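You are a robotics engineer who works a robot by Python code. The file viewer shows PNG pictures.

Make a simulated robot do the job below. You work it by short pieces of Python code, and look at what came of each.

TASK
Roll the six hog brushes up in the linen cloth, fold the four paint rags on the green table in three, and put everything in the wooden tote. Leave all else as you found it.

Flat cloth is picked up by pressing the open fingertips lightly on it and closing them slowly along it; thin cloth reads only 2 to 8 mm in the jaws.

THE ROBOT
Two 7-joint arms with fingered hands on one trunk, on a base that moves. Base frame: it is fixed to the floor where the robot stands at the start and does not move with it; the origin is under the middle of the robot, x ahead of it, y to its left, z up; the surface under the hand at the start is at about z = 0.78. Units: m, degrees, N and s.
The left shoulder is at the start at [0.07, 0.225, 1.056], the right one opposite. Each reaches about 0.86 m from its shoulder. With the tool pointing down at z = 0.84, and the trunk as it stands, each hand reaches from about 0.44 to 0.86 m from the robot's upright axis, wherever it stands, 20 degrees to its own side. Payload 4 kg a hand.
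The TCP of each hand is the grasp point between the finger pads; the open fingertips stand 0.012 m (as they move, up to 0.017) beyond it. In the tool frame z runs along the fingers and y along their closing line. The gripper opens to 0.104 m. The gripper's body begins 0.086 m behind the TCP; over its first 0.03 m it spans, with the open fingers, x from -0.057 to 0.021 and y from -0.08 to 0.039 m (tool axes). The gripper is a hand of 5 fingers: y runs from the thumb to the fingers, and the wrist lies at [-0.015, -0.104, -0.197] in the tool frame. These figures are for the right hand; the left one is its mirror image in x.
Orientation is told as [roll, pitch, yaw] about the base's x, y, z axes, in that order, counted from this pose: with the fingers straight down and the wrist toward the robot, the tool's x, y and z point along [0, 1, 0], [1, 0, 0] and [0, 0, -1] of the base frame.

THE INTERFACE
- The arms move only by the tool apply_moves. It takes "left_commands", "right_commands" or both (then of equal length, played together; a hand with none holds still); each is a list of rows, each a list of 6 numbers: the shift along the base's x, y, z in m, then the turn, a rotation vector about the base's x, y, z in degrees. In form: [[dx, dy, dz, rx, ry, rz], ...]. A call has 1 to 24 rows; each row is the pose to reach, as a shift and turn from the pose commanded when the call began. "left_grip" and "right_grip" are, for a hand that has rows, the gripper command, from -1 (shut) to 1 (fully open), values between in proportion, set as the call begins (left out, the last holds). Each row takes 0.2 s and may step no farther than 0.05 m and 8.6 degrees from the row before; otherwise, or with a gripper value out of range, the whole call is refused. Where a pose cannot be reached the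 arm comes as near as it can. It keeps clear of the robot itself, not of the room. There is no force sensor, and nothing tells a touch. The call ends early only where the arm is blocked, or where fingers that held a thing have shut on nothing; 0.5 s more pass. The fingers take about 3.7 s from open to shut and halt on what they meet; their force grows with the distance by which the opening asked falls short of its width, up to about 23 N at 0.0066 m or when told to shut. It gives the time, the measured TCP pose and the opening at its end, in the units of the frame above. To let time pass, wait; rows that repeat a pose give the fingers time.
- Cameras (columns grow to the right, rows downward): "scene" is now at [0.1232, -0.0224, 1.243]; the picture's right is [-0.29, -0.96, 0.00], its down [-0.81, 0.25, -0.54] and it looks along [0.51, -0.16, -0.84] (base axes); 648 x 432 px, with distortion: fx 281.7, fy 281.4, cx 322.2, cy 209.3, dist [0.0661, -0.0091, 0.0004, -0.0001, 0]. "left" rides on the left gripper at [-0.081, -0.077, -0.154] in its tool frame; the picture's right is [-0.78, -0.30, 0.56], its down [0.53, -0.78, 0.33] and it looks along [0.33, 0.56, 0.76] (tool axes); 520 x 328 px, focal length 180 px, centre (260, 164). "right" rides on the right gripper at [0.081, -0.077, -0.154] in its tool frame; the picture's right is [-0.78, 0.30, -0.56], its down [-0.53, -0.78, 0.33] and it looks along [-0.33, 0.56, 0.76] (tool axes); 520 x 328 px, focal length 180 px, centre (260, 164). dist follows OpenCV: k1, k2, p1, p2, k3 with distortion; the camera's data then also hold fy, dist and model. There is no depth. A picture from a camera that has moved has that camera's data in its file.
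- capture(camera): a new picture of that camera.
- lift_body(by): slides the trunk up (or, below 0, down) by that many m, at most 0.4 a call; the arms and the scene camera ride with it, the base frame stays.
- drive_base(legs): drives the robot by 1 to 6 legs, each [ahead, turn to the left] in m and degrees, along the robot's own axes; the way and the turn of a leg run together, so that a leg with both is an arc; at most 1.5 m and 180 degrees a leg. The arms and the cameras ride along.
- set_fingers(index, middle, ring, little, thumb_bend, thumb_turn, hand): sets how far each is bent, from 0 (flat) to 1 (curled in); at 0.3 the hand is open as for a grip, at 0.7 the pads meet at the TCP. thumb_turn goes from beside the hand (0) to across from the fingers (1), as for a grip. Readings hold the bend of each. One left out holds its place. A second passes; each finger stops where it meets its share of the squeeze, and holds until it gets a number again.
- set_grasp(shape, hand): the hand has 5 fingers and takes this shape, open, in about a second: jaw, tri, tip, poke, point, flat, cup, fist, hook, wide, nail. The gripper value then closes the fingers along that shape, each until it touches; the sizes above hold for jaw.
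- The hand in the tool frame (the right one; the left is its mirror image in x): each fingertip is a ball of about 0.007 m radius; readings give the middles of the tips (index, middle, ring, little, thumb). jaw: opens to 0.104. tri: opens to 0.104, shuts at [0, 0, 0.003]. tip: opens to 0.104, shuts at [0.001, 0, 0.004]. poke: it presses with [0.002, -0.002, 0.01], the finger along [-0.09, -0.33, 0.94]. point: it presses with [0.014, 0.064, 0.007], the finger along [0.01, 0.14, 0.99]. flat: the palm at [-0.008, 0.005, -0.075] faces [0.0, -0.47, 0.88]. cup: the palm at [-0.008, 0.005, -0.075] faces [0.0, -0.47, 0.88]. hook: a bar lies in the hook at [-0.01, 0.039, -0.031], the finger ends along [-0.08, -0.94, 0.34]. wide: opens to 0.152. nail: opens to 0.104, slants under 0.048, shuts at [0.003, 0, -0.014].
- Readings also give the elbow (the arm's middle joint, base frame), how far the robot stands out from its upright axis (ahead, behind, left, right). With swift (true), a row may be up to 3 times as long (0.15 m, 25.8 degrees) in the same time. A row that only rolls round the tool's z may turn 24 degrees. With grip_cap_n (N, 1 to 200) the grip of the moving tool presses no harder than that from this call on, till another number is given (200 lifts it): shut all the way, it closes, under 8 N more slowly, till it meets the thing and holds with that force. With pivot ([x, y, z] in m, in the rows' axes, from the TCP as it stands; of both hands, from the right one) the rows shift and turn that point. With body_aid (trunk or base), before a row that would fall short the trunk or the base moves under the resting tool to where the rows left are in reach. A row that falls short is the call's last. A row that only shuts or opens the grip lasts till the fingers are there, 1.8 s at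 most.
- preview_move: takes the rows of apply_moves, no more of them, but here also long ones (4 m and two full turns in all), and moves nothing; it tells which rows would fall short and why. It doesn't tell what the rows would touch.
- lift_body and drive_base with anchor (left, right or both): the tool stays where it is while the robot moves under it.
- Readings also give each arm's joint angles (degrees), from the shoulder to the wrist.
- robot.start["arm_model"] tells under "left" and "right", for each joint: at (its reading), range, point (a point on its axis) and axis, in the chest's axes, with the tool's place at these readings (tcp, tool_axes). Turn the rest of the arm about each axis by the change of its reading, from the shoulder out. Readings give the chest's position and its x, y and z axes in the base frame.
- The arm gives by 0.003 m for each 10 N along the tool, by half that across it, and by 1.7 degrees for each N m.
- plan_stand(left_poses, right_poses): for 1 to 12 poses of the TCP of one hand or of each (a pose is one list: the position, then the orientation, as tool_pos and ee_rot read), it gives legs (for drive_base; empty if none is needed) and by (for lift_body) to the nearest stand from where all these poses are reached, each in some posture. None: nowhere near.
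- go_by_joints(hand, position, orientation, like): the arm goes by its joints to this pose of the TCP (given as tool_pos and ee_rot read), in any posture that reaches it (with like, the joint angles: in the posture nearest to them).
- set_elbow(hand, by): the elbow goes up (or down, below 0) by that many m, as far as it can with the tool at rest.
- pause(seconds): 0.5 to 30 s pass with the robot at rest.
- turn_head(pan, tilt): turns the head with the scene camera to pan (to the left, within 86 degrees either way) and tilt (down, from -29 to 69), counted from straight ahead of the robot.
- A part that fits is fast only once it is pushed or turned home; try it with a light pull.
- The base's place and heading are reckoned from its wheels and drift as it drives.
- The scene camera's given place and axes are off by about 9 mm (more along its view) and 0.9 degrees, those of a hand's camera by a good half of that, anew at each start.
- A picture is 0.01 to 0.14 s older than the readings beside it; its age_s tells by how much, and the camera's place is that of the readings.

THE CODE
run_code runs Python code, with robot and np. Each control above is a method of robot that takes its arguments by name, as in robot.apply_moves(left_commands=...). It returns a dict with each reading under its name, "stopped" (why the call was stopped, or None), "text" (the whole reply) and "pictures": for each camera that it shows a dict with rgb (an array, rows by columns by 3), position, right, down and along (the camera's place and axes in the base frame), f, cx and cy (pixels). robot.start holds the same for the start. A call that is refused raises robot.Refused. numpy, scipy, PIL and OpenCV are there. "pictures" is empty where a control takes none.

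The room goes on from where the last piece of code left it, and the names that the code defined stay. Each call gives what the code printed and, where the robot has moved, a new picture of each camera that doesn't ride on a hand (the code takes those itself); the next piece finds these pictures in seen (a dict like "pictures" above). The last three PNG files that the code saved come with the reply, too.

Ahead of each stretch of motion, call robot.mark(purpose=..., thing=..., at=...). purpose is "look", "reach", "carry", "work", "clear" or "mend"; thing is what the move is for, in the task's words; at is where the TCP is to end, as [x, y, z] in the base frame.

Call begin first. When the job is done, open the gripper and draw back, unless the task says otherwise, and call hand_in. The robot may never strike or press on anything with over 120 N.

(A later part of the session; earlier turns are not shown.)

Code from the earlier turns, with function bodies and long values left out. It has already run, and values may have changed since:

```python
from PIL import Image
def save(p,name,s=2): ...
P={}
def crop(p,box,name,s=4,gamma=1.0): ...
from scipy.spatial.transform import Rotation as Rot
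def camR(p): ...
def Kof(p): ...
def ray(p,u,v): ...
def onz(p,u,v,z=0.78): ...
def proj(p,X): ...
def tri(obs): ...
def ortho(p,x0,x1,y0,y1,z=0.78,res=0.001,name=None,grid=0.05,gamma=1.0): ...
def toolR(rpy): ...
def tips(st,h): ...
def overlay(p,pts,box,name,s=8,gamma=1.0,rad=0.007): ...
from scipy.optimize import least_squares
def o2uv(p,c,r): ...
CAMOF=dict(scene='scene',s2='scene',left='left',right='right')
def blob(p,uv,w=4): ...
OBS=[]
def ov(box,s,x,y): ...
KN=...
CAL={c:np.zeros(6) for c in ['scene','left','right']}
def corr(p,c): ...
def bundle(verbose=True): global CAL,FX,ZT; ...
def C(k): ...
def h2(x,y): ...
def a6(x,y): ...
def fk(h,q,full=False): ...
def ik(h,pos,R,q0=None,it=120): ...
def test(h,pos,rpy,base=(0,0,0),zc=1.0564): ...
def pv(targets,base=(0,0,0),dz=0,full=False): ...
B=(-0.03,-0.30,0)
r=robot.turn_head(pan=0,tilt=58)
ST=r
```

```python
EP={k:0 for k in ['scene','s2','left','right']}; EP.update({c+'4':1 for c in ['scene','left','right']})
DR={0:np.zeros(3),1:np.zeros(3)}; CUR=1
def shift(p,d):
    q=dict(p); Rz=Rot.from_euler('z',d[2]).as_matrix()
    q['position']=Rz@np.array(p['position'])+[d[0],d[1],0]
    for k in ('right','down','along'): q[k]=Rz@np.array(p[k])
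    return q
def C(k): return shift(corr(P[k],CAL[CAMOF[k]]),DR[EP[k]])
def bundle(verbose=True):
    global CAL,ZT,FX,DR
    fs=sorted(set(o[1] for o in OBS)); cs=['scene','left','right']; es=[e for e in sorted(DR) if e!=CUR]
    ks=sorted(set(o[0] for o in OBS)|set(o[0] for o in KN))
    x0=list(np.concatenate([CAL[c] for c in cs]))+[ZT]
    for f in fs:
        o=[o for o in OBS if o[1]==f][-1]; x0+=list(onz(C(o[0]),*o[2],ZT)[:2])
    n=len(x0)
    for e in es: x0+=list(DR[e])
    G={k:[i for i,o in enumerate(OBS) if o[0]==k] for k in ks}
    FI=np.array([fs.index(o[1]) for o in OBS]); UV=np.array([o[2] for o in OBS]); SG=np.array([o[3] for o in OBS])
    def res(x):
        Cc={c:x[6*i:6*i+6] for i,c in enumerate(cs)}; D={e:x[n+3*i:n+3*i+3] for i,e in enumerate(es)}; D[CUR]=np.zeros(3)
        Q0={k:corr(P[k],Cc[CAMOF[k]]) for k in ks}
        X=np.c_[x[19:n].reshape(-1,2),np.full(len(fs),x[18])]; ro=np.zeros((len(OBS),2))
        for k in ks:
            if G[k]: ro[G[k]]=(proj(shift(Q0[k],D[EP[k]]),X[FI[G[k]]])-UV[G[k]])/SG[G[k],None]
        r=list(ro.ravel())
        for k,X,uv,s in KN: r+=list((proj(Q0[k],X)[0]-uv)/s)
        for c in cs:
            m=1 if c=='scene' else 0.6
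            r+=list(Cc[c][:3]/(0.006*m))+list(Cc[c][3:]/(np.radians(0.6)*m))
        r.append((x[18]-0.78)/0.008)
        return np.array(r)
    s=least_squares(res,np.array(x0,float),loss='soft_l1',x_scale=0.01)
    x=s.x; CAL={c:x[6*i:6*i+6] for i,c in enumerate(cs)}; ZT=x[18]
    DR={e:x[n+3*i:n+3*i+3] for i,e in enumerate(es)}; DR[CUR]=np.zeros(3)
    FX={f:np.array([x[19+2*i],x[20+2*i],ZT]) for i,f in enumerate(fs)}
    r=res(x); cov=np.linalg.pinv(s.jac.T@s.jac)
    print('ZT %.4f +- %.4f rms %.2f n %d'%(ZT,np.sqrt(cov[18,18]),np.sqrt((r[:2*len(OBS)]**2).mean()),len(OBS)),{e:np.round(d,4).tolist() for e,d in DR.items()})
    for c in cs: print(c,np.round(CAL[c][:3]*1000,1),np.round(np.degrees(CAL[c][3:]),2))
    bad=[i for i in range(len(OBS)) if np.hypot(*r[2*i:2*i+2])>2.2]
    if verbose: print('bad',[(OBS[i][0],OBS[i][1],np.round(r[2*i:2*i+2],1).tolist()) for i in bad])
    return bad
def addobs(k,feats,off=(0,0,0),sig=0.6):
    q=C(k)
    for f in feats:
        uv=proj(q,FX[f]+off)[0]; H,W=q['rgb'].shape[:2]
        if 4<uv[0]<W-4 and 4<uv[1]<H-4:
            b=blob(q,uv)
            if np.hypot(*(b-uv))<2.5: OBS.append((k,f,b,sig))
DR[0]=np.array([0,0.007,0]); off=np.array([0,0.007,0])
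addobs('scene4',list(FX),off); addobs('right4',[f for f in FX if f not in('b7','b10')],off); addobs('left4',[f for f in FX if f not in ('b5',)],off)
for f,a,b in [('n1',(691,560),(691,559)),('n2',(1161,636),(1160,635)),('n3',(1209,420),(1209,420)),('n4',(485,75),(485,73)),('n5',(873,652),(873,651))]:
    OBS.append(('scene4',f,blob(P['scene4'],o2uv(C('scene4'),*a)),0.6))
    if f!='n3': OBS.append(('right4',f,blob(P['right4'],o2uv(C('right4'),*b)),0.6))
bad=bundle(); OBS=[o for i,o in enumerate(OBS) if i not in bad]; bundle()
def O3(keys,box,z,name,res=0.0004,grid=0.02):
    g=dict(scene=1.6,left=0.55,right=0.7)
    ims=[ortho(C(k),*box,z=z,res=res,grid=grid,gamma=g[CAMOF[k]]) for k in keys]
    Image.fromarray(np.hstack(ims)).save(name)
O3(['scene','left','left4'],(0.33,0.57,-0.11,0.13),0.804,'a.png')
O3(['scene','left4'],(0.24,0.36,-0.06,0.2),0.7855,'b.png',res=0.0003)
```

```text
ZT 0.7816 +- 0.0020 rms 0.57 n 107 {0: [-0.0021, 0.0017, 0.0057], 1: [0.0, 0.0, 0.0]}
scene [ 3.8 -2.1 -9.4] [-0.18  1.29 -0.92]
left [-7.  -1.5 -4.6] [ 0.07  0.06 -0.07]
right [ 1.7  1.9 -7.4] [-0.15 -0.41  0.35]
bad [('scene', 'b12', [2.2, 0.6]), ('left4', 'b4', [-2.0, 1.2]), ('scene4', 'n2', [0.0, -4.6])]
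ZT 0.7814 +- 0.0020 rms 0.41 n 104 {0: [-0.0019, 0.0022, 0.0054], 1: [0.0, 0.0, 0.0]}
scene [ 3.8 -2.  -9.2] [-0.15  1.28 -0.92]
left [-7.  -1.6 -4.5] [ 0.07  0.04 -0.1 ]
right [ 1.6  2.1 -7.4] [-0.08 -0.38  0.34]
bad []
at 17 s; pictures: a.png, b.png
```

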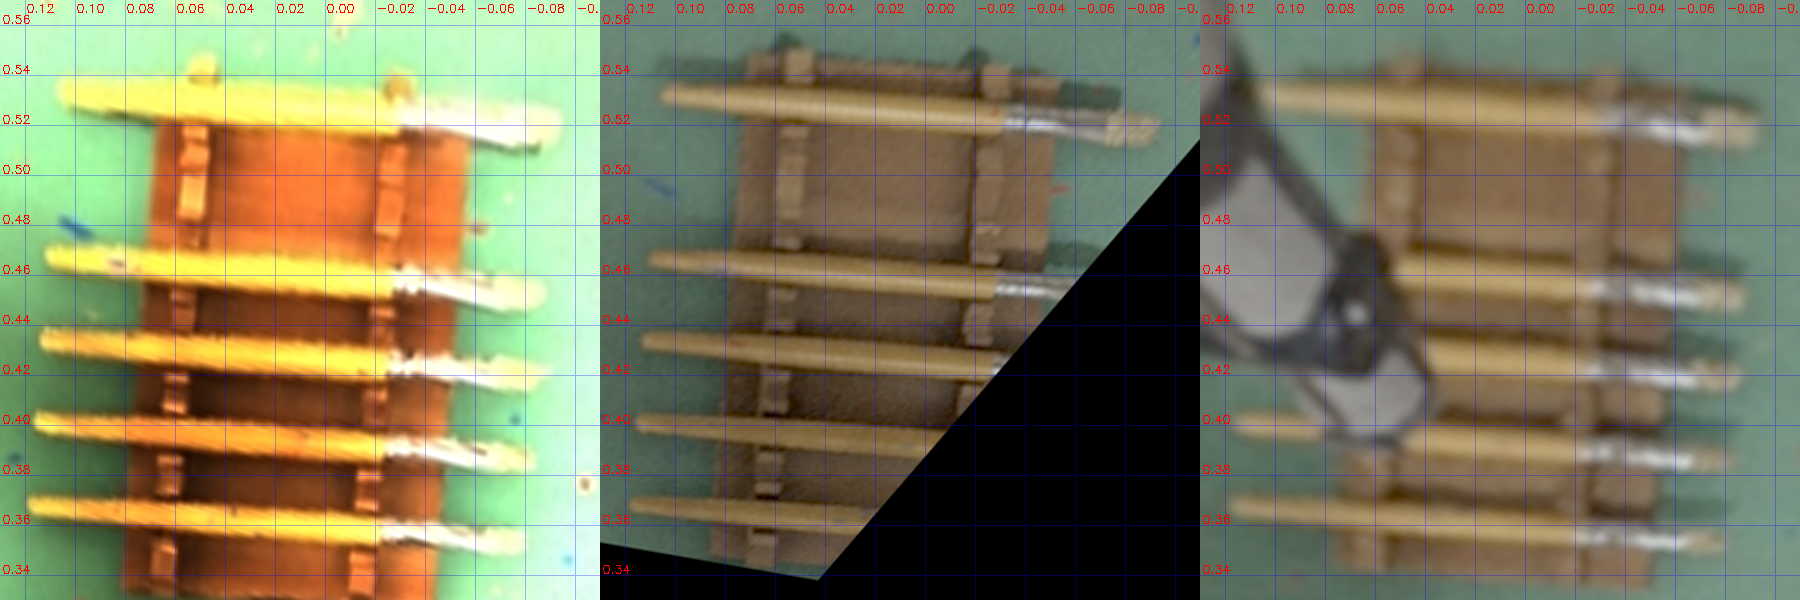

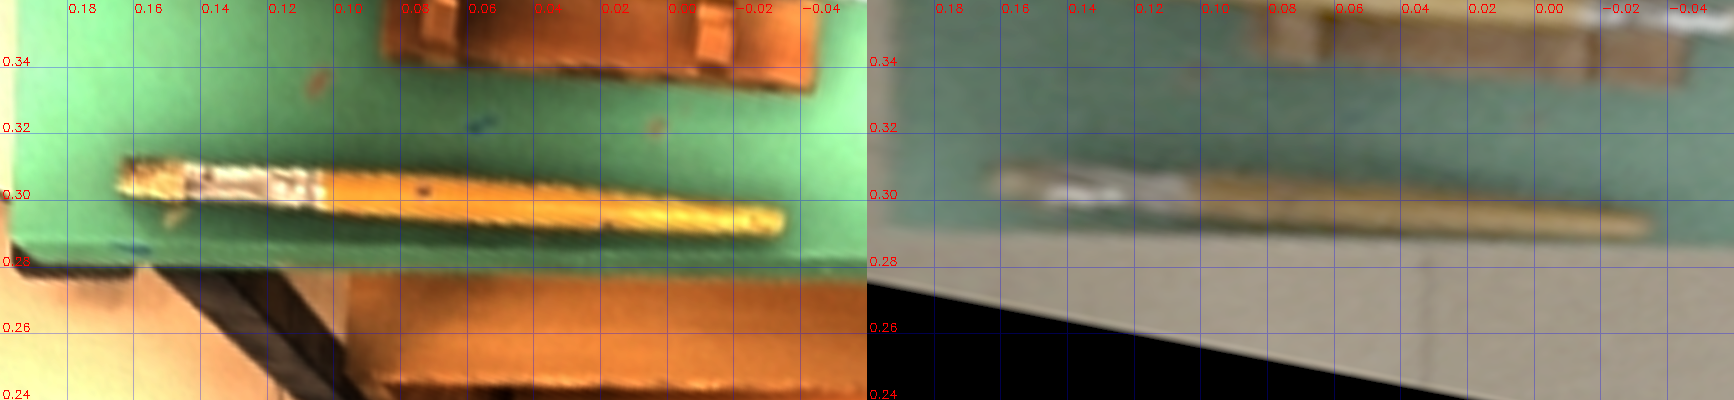

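```python
from scipy.spatial.transform import Slerp
from scipy.interpolate import PchipInterpolator
CMD={}
def sync(r=None,hands=('left','right')):
    global ST
    if r is not None: ST=r
    for h in hands: CMD[h]=(np.array(ST[h+'_tool_pos'],float),toolR(ST[h+'_ee_rot']))
sync()
def G(w): return float(np.clip(-1+2*w/0.104,-1,1))
def asR(o): return toolR(o) if np.ndim(o)==1 else np.array(o)
def plan(W,step=0.04,astep=7.0,ease=True,endstep=None):
    hs=list(W); n=len(W[hs[0]])+1; Pp={};Rv={}
    for h in hs:
        p0,Rc=CMD[h]; Pp[h]=np.array([p0]+[w[0] for w in W[h]],float)-p0
        Rv[h]=np.array([np.zeros(3)]+[Rot.from_matrix(asR(w[1])@Rc.T).as_rotvec(degrees=True) for w in W[h]])
    d=np.max([np.maximum(np.linalg.norm(np.diff(Pp[h],axis=0),axis=1)/step,np.linalg.norm(np.diff(Rv[h],axis=0),axis=1)/astep) for h in hs],0)+1e-4
    t=np.r_[0,np.cumsum(d)]; tt=np.linspace(0,t[-1],600)
    f={h:PchipInterpolator(t,np.c_[Pp[h],Rv[h]]) for h in hs}; D={h:f[h](tt) for h in hs}
    ds=np.max([np.maximum(np.linalg.norm(np.diff(D[h][:,:3],axis=0),axis=1)/step,np.linalg.norm(np.diff(D[h][:,3:],axis=0),axis=1)/astep) for h in hs],0)+1e-9
    s=np.r_[0,np.cumsum(ds)]
    if ease:
        e=0.3 if endstep is None else endstep/step
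        v=np.minimum(1,np.minimum(np.sqrt(0.15+0.8*s[1:]),np.sqrt(e*e+0.5*(s[-1]-s[1:]))))
        s=np.r_[0,np.cumsum(ds/v)]
    N=max(1,int(np.ceil(s[-1]))); ti=np.interp(np.arange(1,N+1)/N*s[-1],s,tt)
    return {h:f[h](ti) for h in hs}
def play(rows,grip=None,quiet=False,**kw):
    global ST
    hs=list(rows); N=len(rows[hs[0]]); base={h:CMD[h] for h in hs}
    ab={h:[(base[h][0]+x[:3],Rot.from_rotvec(x[3:],degrees=True).as_matrix()@base[h][1]) for x in np.array(rows[h])] for h in hs}
    nch=int(np.ceil(N/24)); cut=np.linspace(0,N,nch+1).round().astype(int)
    for a,b in zip(cut[:-1],cut[1:]):
        k=dict(kw)
        for h in hs:
            p0,Rc=CMD[h]
            k[h+'_commands']=[[float(v) for v in np.r_[p-p0,Rot.from_matrix(R@Rc.T).as_rotvec(degrees=True)]] for p,R in ab[h][a:b]]
            if grip and h in grip and a==0: k[h+'_grip']=grip[h]
        r=robot.apply_moves(**k); ST=r
        for h in hs: CMD[h]=ab[h][b-1]
        if r['stopped']:
            print('STOPPED',r['stopped']); sync(r,hs); break
    if not quiet: show(hs)
    return r
def show(hs=('left','right')):
    for h in hs: print('t%.1f'%ST['time'],h,ST[h+'_tool_pos'],ST[h+'_ee_rot'],'w',ST[h+'_grip_width'],'err mm',np.round((np.array(ST[h+'_tool_pos'])-CMD[h][0])*1000,1).tolist(),'elb',ST[h+'_elbow'])
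def go(left=None,right=None,grip=None,step=0.04,astep=7.0,ease=True,endstep=None,quiet=False,**kw):
    W={h:w for h,w in (('left',left),('right',right)) if w is not None}
    return play(plan(W,step,astep,ease,endstep),grip,quiet,**kw)
def hold(grip,n=1,**kw): return play({h:np.zeros((n,6)) for h in grip},grip,**kw)
NP=[10]
def cap(c):
    NP[0]+=1; k=c+str(NP[0]); P[k]=robot.capture(camera=c)['pictures'][c]; CAMOF[k]=c; EP[k]=CUR; return k
GAM=dict(scene=1.3,left=0.6,right=0.75)
def view(ks,name='a.png',s=2,box=None):
    ims=[]
    for k in ks:
        H,W=P[k]['rgb'].shape[:2]; ims.append(overlay(P[k],[],box or (0,0,W,H),None,s,GAM[CAMOF[k]]))
    H=max(i.shape[0] for i in ims); Image.fromarray(np.hstack([np.pad(i,((0,H-i.shape[0]),(0,0),(0,0))) for i in ims])).save(name)
BR=[(0.361,0.0195),(0.394,0.0165),(0.427,0.014),(0.4595,0.0115),(0.525,0.006)]
robot.mark(purpose='reach',thing='hog brush',at=[0.361,0.014,0.804])
r=robot.set_grasp(shape='tri',hand='left')
r=go(left=[([0.375,0.0,0.98],[0,0,-4]),([0.361,0.016,0.85],[0,0,-4])],grip={'left':G(0.022)})
print(r['text'])
k=cap('left'); print(k)
overlay(C(k),tips(ST,'left'),(130,60,450,328),'a.png',4,0.6)
O3([k],(0.28,0.48,-0.11,0.13),0.804,'b.png',res=0.0003)
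```

```text
t20.4 left [0.3604, 0.0159, 0.8496] [0.1, -0.1, -4.1] w 0.0227 err mm [-0.6, -0.1, -0.4] elb [0.056, 0.25, 1.153]
time: 20.4
left_tool_pos: [0.3604, 0.0159, 0.8496]
left_ee_rot: [0.1, -0.1, -4.1]
left_grip_width: 0.0227
left_shape: tri
left_bend: [0.62, 0.61, 0.95, 0.96, 0.61, 1.0]
left_fingertips: [[-0.0089, 0.0181, 0.0038], [0.009, 0.0185, 0.0034], [0.0243, -0.0073, -0.0552], [0.036, -0.0074, -0.0624], [-0.0004, -0.0195, 0.0033]]
left_joint angles: [56.7, 75.8, -85.2, 121.9, 32.9, -49.4, 64.1]
left_elbow: [0.056, 0.25, 1.153]
right_tool_pos: [0.4425, -0.5563, 1.1747]
right_ee_rot: [0.0, 0.0, -0.8]
right_grip_width: 0.1037
right_shape: jaw
right_bend: [0.3, 0.3, 0.3, 0.3, 0.3, 0.97]
right_fingertips: [[0.0068, 0.0577, 0.0031], [-0.011, 0.0593, 0.0043], [-0.0285, 0.0584, 0.0008], [-0.0424, 0.057, -0.019], [0.0, -0.0595, 0.0021]]
right_joint angles: [79.8, 49.5, -44.7, 106.6, 63.8, -102.9, 42.2]
right_elbow: [0.182, -0.759, 1.181]
left joints allow a turn about the tool's z of: [30.0, -120.0]
trunk travel left (down, up): [-0.702, 0.238]
robot x, y, heading: [-0.1042, -0.2879, -0.6]
stands out: [0.63, 0.27, 0.61, 0.55]
chest position: [-0.1057, -0.2884, 1.2066]
chest axes: [[0.9999, -0.0132, 0.0], [0.0132, 0.9999, 0.0], [0.0, 0.0, 1.0]]
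head pan, tilt: [0.1, 58.1]
left11
at 20 s; pictures: scene, a.png, b.png
```

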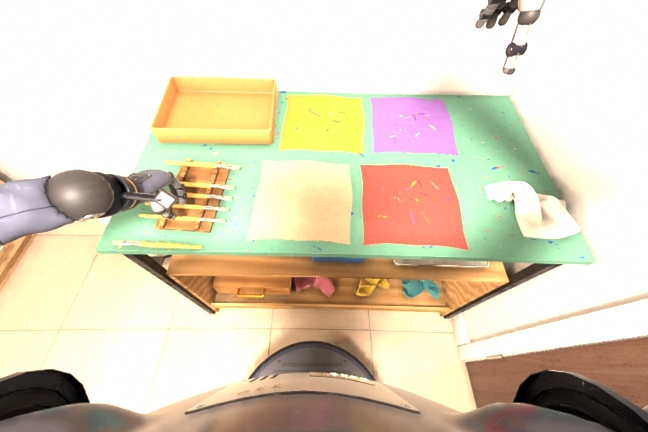

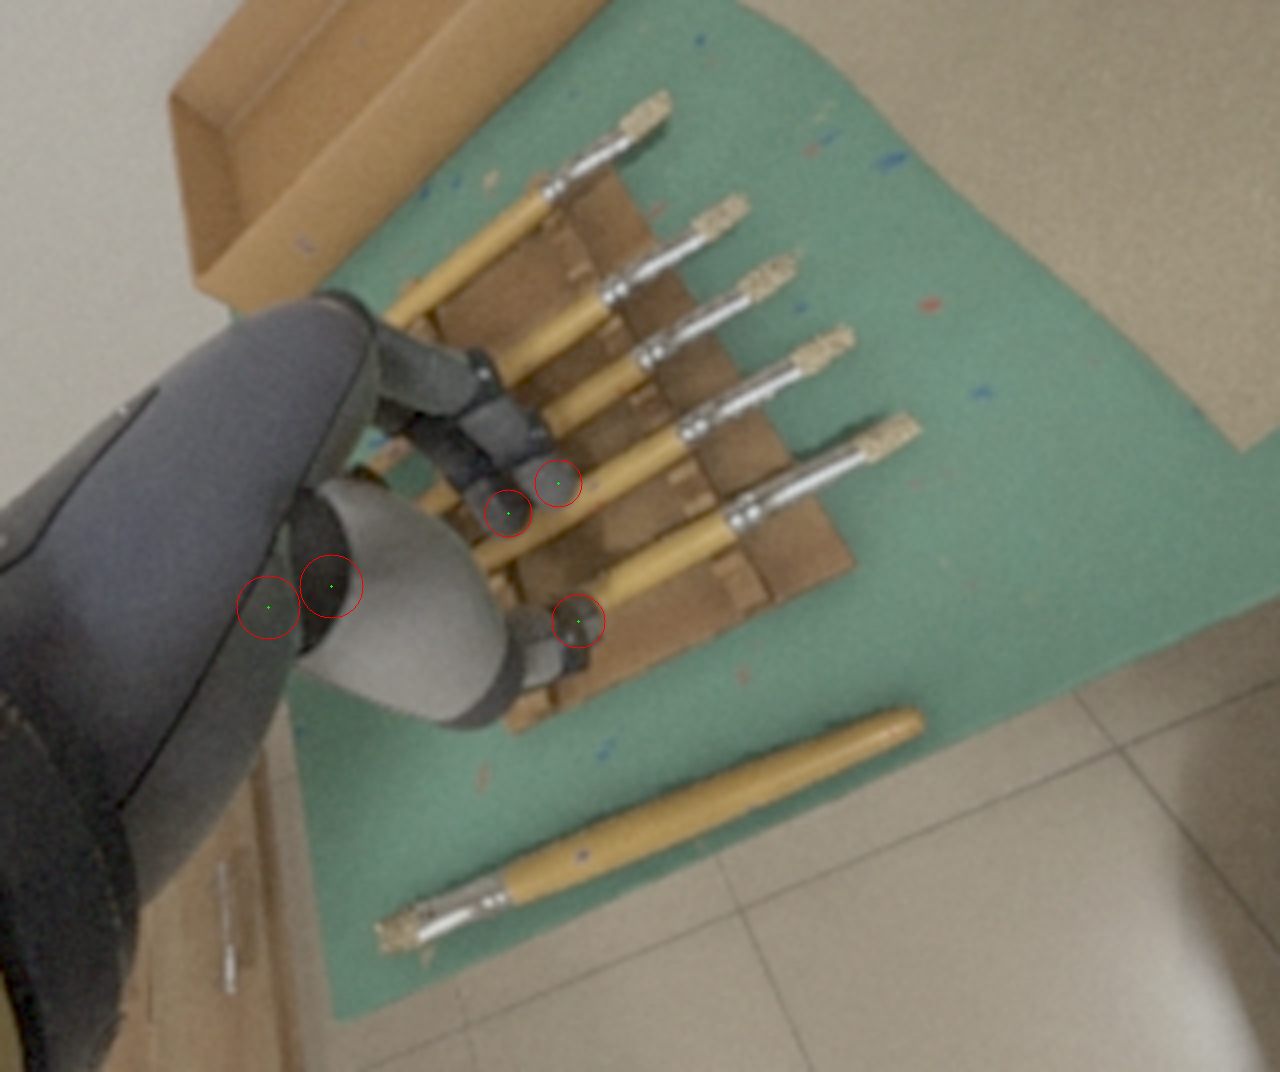

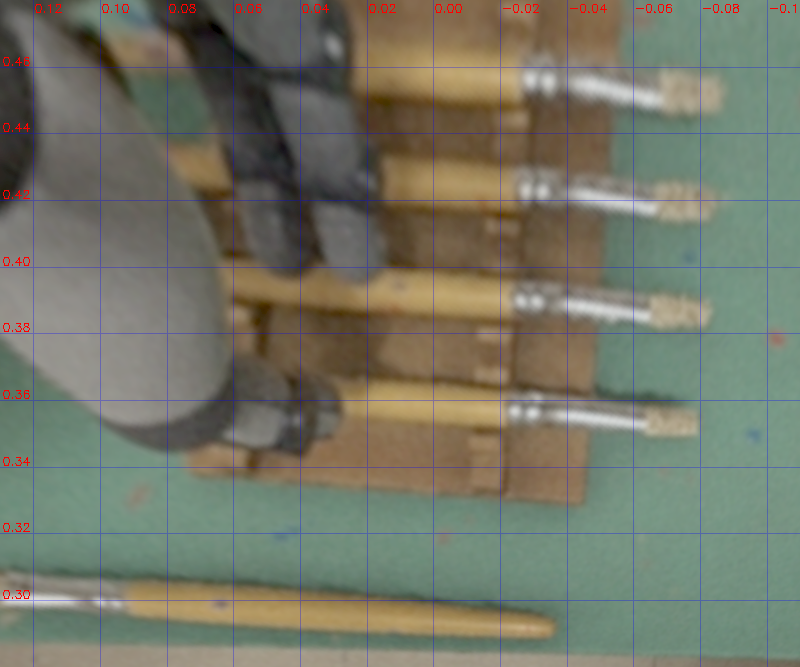

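```python
addobs(k,['r1','b4','b11','b1','b2','cr','b3'])
for f,X in [('n6',(0.321,0.055)),('n7',(0.3355,0.105)),('n8',(0.3205,0.003)),('n9',(0.410,-0.072))]:
    FX[f]=np.array([*X,ZT]); addobs('scene',[f]); addobs(k,[f])
bundle()
go(left=[([0.3597,0.016,0.805],[0,0,-4])],step=0.025,endstep=0.006)
r=hold({'left':-1},grip_cap_n=8); print(r['left_fingertips'],r['left_bend'])
robot.mark(purpose='carry',thing='hog brush',at=[0.375,-0.262,0.795])
go(left=[([0.3597,0.016,0.84],[0,0,-4])],step=0.02)
k=cap('left'); view([k],'a.png',2)
ortho(C('scene4'),0.28,0.6,-0.45,-0.1,z=ZT,res=0.0004,grid=0.02,name='b.png',gamma=1.6)
```

```text
ZT 0.7810 +- 0.0015 rms 0.41 n 116 {0: [-0.0018, 0.0025, 0.0054], 1: [0.0, 0.0, 0.0]}
scene [ 3.9 -2.  -9.1] [-0.15  1.28 -0.92]
left [-6.9 -1.4 -4.6] [ 0.11  0.   -0.12]
right [ 1.7  2.2 -7.1] [-0.06 -0.37  0.35]
bad []
t21.7 left [0.3605, 0.0159, 0.8089] [0.2, -0.8, -4.1] w 0.0234 err mm [0.8, -0.1, 3.9] elb [0.063, 0.244, 1.135]
t23.4 left [0.3597, 0.0161, 0.8047] [0.1, -0.1, -4.1] w 0.0082 err mm [0.0, 0.1, -0.3] elb [0.064, 0.243, 1.1341]
[[-0.0076, 0.0106, 0.0039], [0.0099, 0.0084, 0.0027], [0.0252, -0.0073, -0.0604], [0.0355, -0.0068, -0.0666], [-0.0002, -0.011, 0.0013]] [0.68, 0.69, 0.98, 0.99, 0.67, 1.0]
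t24.7 left [0.3592, 0.0164, 0.8402] [0.2, -0.1, -4.0] w 0.0082 err mm [-0.5, 0.4, 0.2] elb [0.056, 0.249, 1.149]
at 25 s; pictures: scene, a.png, b.png
```

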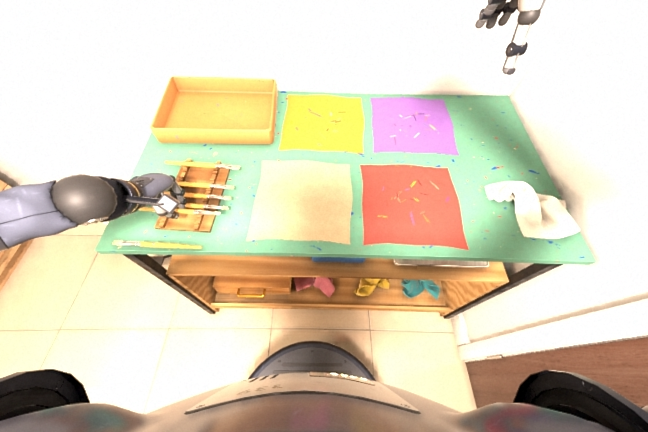

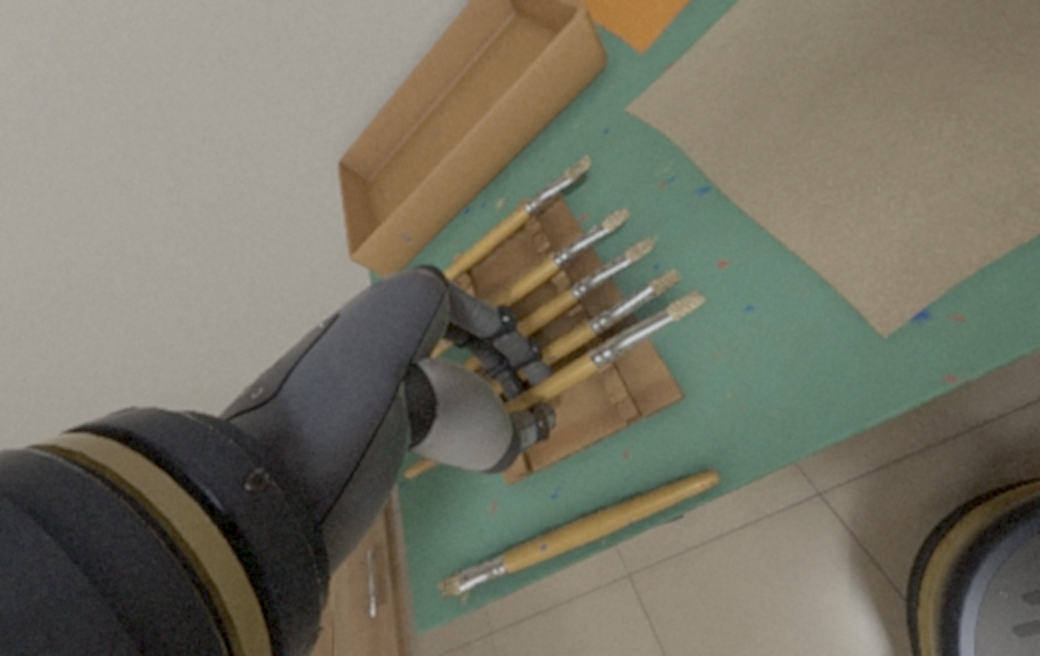

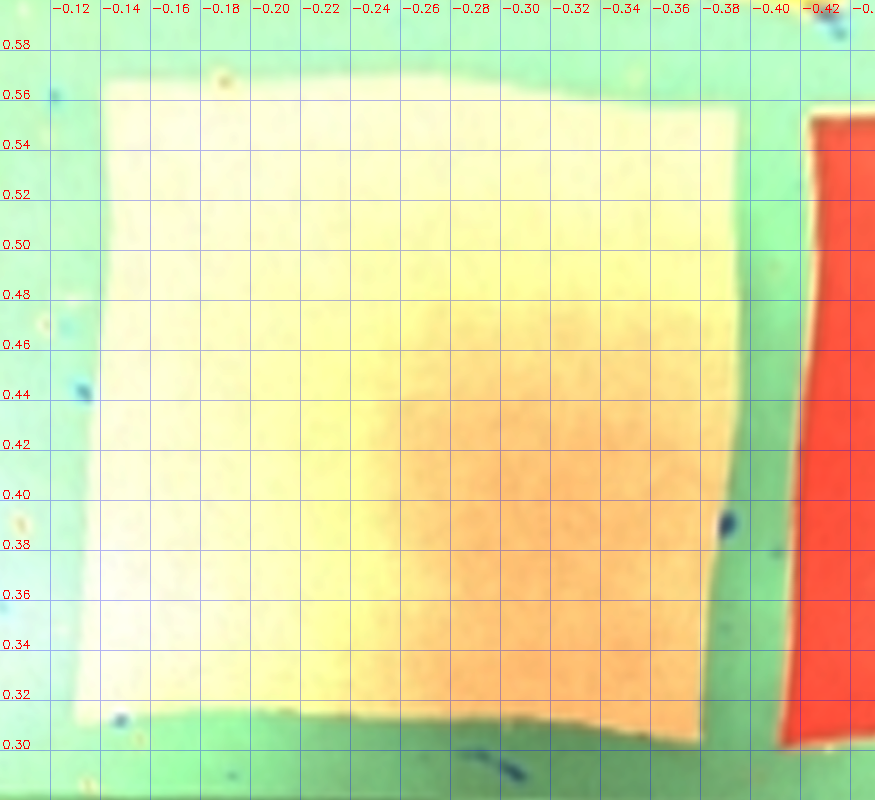

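```python
O3([k,cap('scene')],(0.30,0.42,-0.11,0.15),0.840,'b.png',res=0.0003)
q=C(k); s=C('scene'+str(NP[0]))
overlay(s,[],(120,170,250,240),'a.png',8,1.5);
```

```text
at 25 s; pictures: b.png, a.png
```

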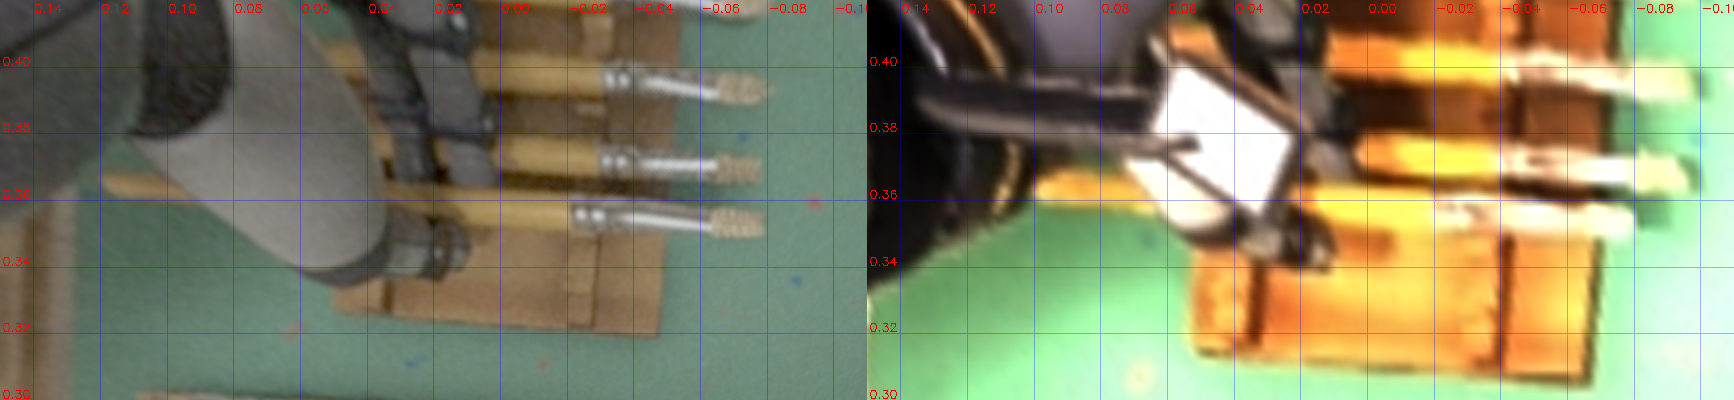

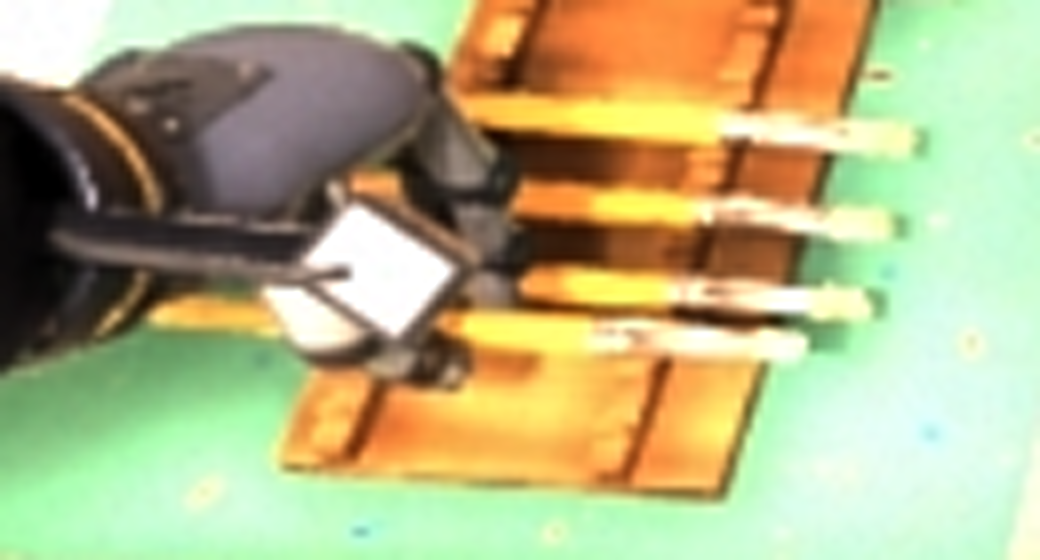

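```python
go(left=[([0.361,-0.10,0.85],[0,0,-3]),([0.362,-0.245,0.835],[0,0,-2.6]),([0.362,-0.2625,0.7955],[0,0,-2.6])],endstep=0.006)
k1=cap('left')
robot.mark(purpose='clear',thing='hog brush',at=[0.362,-0.2625,0.84])
hold({'left':G(0.019)})
robot.mark(purpose='reach',thing='hog brush',at=[0.391,0.013,0.805])
go(left=[([0.362,-0.26,0.825],[0,0,-2.6]),([0.37,-0.19,0.855],[0,0,-3]),([0.391,-0.02,0.855],[0,0,-4]),([0.3915,0.013,0.83],[0,0,-4])])
k=cap('left'); ks=cap('scene'); view([k1,k],'a.png',2)
O3([k,ks],(0.29,0.5,-0.40,0.14),0.789,'b.png',res=0.0006)
O3([k],(0.33,0.5,-0.1,0.14),0.804,'c.png',res=0.0003)
```

```text
t27.0 left [0.3619, -0.2633, 0.795] [0.0, 0.0, -2.6] w 0.008 err mm [-0.1, -0.8, -0.5] elb [0.213, 0.062, 1.026]
t28.5 left [0.362, -0.2627, 0.7953] [0.0, 0.0, -2.6] w 0.0194 err mm [0.0, -0.2, -0.2] elb [0.213, 0.063, 1.026]
t31.0 left [0.3917, 0.014, 0.8303] [-0.1, 0.2, -4.2] w 0.0194 err mm [0.2, 1.0, 0.3] elb [0.08, 0.239, 1.137]
at 31 s; pictures: scene, b.png, c.png
```

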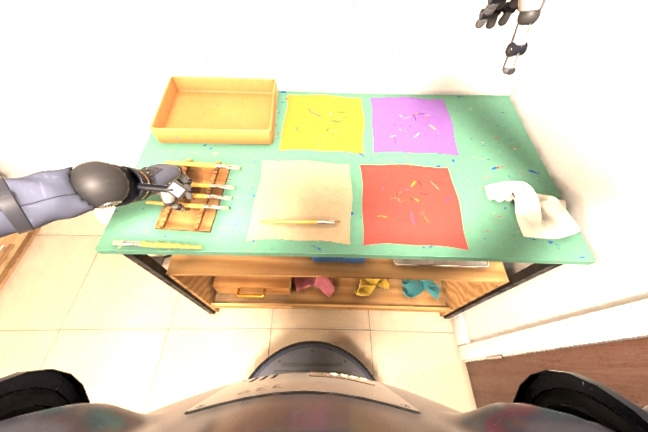

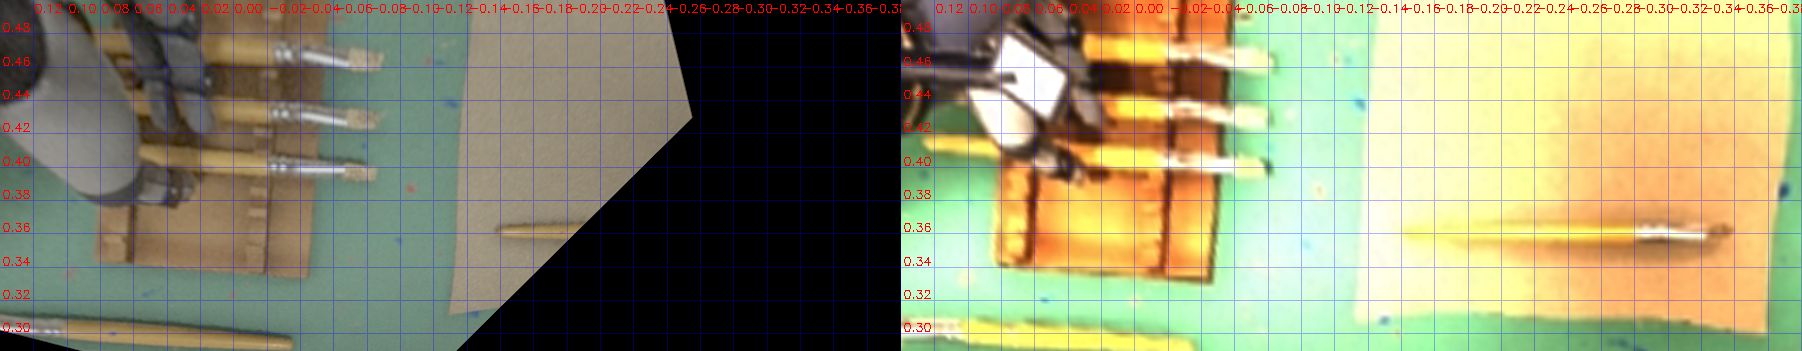

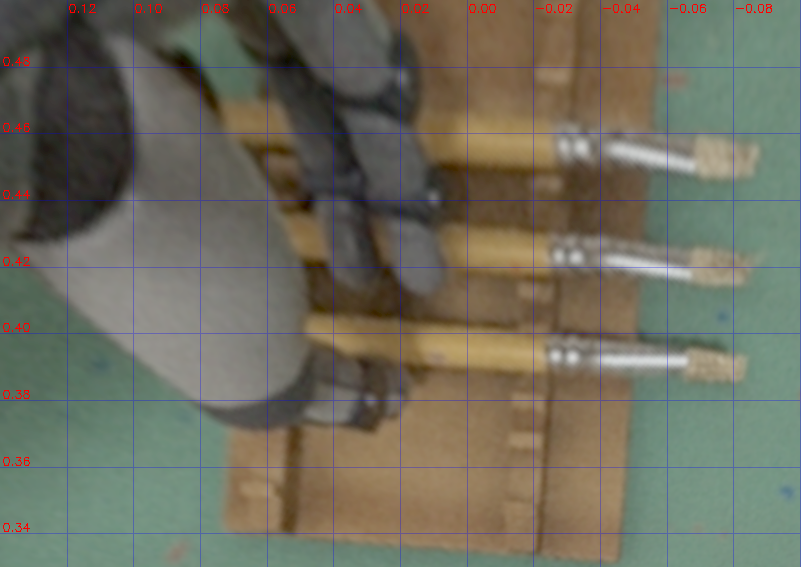

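```python
def pick(x,y,z=0.8045,pitch=-10,yaw=-4.2):
    go(left=[([x,y,z],[0,pitch,yaw])],step=0.02,endstep=0.005)
    r=hold({'left':-1},grip_cap_n=8)
    return r['left_grip_width']
def carry(x,z,y=-0.2625,yaw=-2.0):
    p=CMD['left'][0]
    robot.mark(purpose='carry',thing='hog brush',at=[x,y,z])
    go(left=[([p[0],p[1],0.83],CMD['left'][1]),([(2*p[0]+x)/3,p[1]-0.08,0.853],[0,-4,-3.5]),([x,y+0.015,0.835],[0,0,yaw]),([x,y,z],[0,0,yaw])],endstep=0.006)
def release_and_reach(x,y,pitch=-10,yaw=-4.2):
    p=CMD['left'][0]
    robot.mark(purpose='clear',thing='hog brush',at=[float(p[0]),float(p[1]),0.83])
    hold({'left':G(0.019)})
    k1=cap('left')
    robot.mark(purpose='reach',thing='hog brush',at=[x,y,0.8045])
    go(left=[([p[0],p[1],p[2]+0.028],CMD['left'][1]),([(3*p[0]+x)/4,-0.19,0.858],[0,-3,-3]),([x,y-0.035,0.855],[0,pitch,yaw]),([x,y,0.83],[0,pitch,yaw])])
    return k1
w=pick(0.3955,0.013)
if 0.005<w<0.014:
    carry(0.3748,0.8055)
    k1=release_and_reach(0.4262,0.0105)
k=cap('left'); ks=cap('scene'); view([k1],'a.png',2)
O3([ks],(0.29,0.5,-0.40,0.14),0.789,'b.png',res=0.0005)
O3([k],(0.33,0.5,-0.1,0.14),0.804,'c.png',res=0.0003)
```

```text
t32.1 left [0.395, 0.0135, 0.805] [0.2, -10.1, -4.3] w 0.0194 err mm [-0.5, 0.5, 0.5] elb [0.066, 0.239, 1.119]
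t33.6 left [0.3947, 0.0132, 0.8047] [0.2, -10.0, -4.3] w 0.0078 err mm [-0.8, 0.2, 0.2] elb [0.066, 0.239, 1.119]
t36.3 left [0.375, -0.2626, 0.8049] [-0.1, -0.1, -2.3] w 0.0078 err mm [0.2, -0.1, -0.6] elb [0.214, 0.062, 1.027]
t37.8 left [0.375, -0.2621, 0.8053] [-0.1, -0.1, -2.3] w 0.0187 err mm [0.2, 0.4, -0.2] elb [0.214, 0.062, 1.027]
t40.8 left [0.4259, 0.0104, 0.8307] [0.0, -9.7, -4.3] w 0.019 err mm [-0.3, -0.1, 0.7] elb [0.082, 0.234, 1.123]
at 41 s; pictures: scene, a.png, b.png, c.png
```

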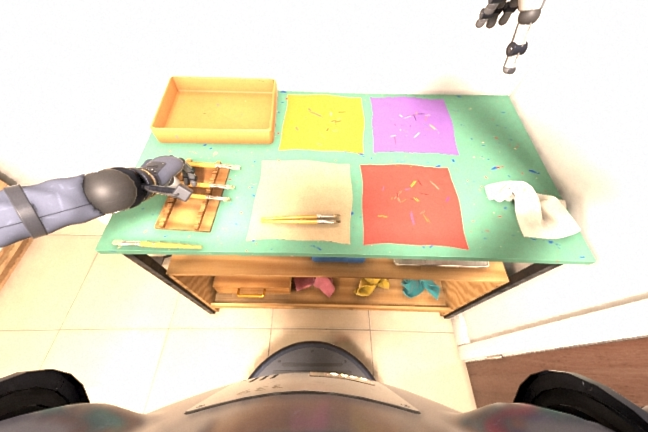

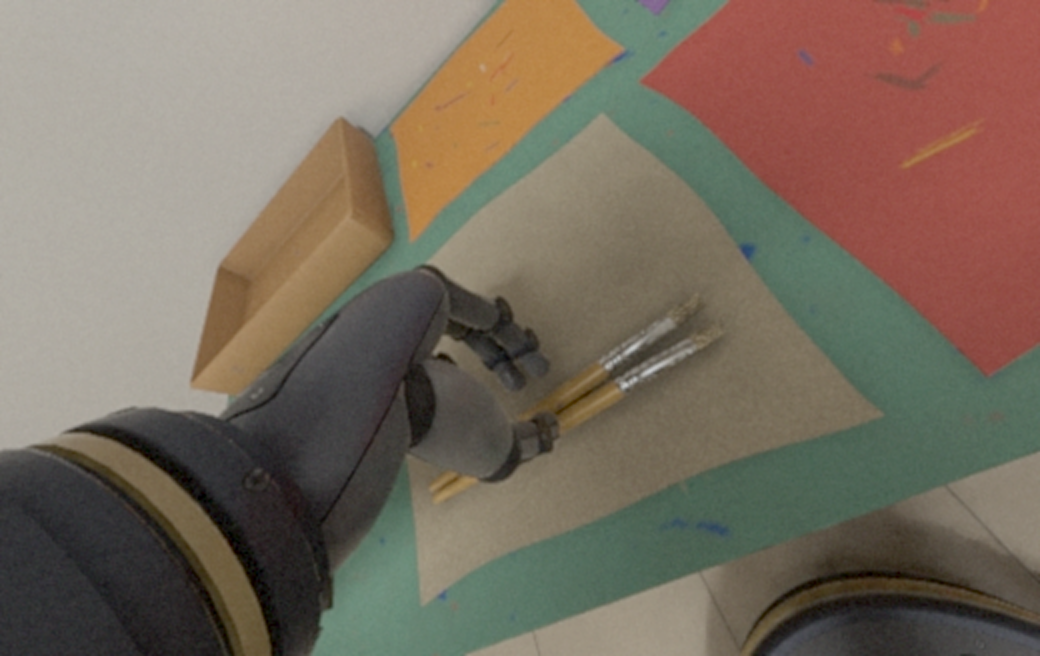

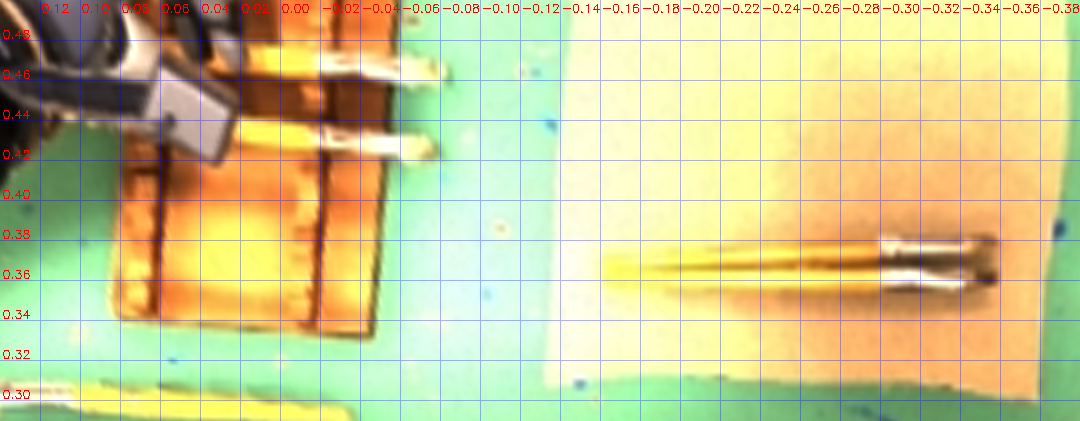

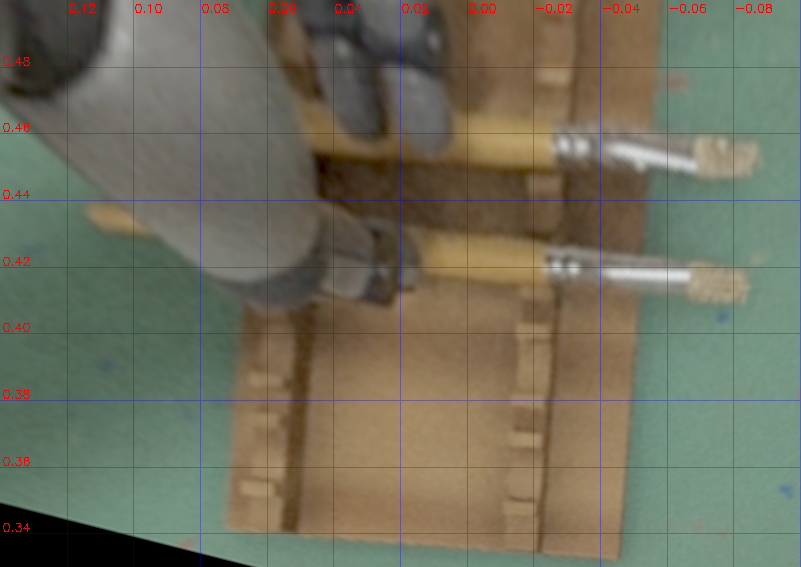

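```python
w=pick(0.4238,0.0105,yaw=-5.5)
if 0.005<w<0.014:
    carry(0.3865,0.8055,yaw=-1.5)
    k1=release_and_reach(0.4595,0.008)
k=cap('left'); ks=cap('scene'); view([k1],'a.png',2)
O3([ks],(0.29,0.5,-0.40,0.14),0.789,'b.png',res=0.0005)
O3([k],(0.38,0.56,-0.1,0.14),0.804,'c.png',res=0.0003)
```

```text
t41.7 left [0.4244, 0.0098, 0.8055] [0.0, -10.1, -5.5] w 0.019 err mm [0.6, -0.7, 1.0] elb [0.085, 0.231, 1.114]
t43.2 left [0.4242, 0.01, 0.8051] [0.0, -10.1, -5.5] w 0.0078 err mm [0.4, -0.5, 0.6] elb [0.084, 0.231, 1.114]
t46.0 left [0.3868, -0.2632, 0.806] [0.0, 0.1, -1.6] w 0.0078 err mm [0.3, -0.7, 0.5] elb [0.22, 0.058, 1.032]
t47.5 left [0.3869, -0.2631, 0.8062] [0.0, 0.1, -1.6] w 0.019 err mm [0.4, -0.6, 0.7] elb [0.22, 0.058, 1.032]
t49.9 left [0.4598, 0.0083, 0.8305] [0.0, -10.0, -4.2] w 0.0192 err mm [0.3, 0.3, 0.5] elb [0.105, 0.223, 1.118]
at 50 s; pictures: scene, a.png, b.png, c.png
```

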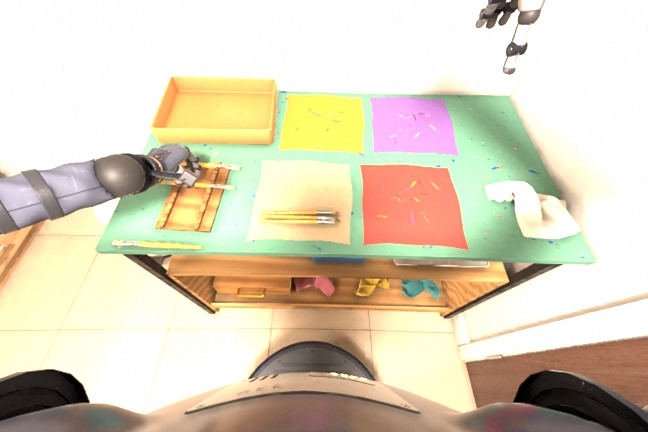

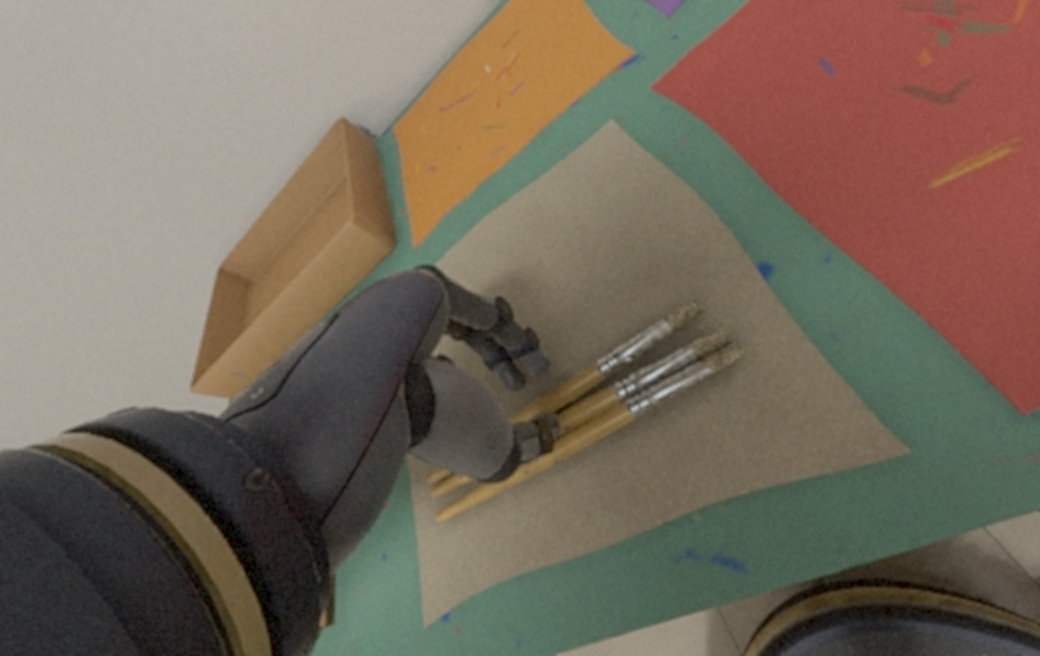

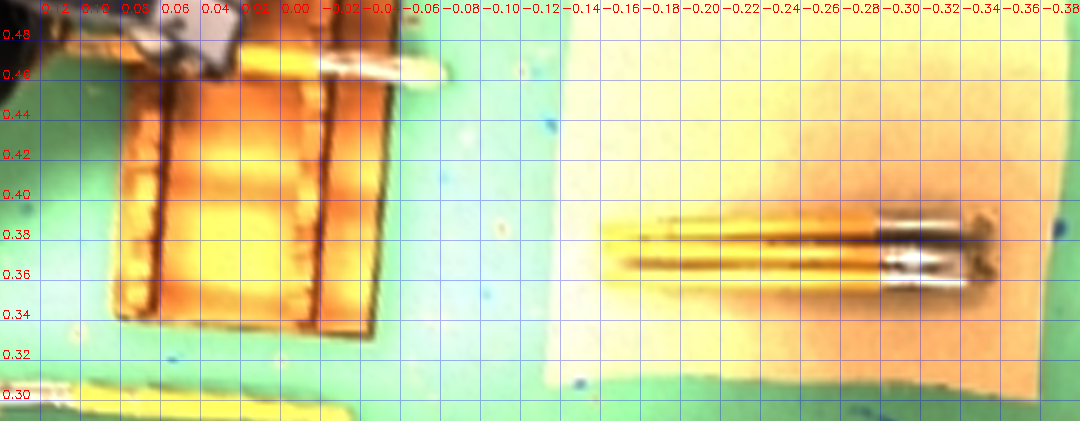

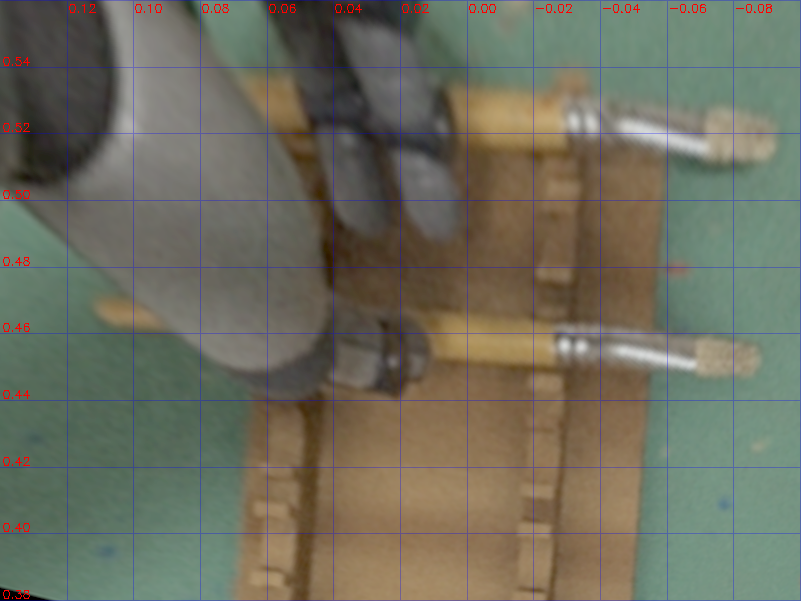

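```python
w=pick(0.4592,0.008,yaw=-4.1)
if 0.005<w<0.014:
    carry(0.3668,0.8055,yaw=-2.3)
    k1=release_and_reach(0.525,0.004)
k=cap('left'); ks=cap('scene'); view([k1],'a.png',4,(190,120,470,320))
O3([ks],(0.29,0.5,-0.40,-0.1),0.789,'b.png',res=0.0003)
O3([k],(0.45,0.58,-0.1,0.14),0.804,'c.png',res=0.0003)
```

```text
t51.1 left [0.4598, 0.0071, 0.805] [0.0, -10.0, -4.2] w 0.0192 err mm [0.6, -0.9, 0.5] elb [0.108, 0.217, 1.105]
t52.6 left [0.4597, 0.0073, 0.8048] [0.0, -10.0, -4.2] w 0.0077 err mm [0.5, -0.7, 0.3] elb [0.107, 0.217, 1.105]
t55.5 left [0.3674, -0.263, 0.806] [-0.1, -0.1, -2.4] w 0.0077 err mm [0.6, -0.5, 0.5] elb [0.217, 0.063, 1.031]
t57.0 left [0.3674, -0.2628, 0.806] [-0.1, -0.1, -2.4] w 0.0181 err mm [0.6, -0.3, 0.5] elb [0.217, 0.063, 1.031]
t59.7 left [0.5254, 0.0038, 0.8304] [0.0, -9.9, -4.2] w 0.0182 err mm [0.4, -0.2, 0.4] elb [0.148, 0.194, 1.109]
at 60 s; pictures: scene, a.png, b.png, c.png
```

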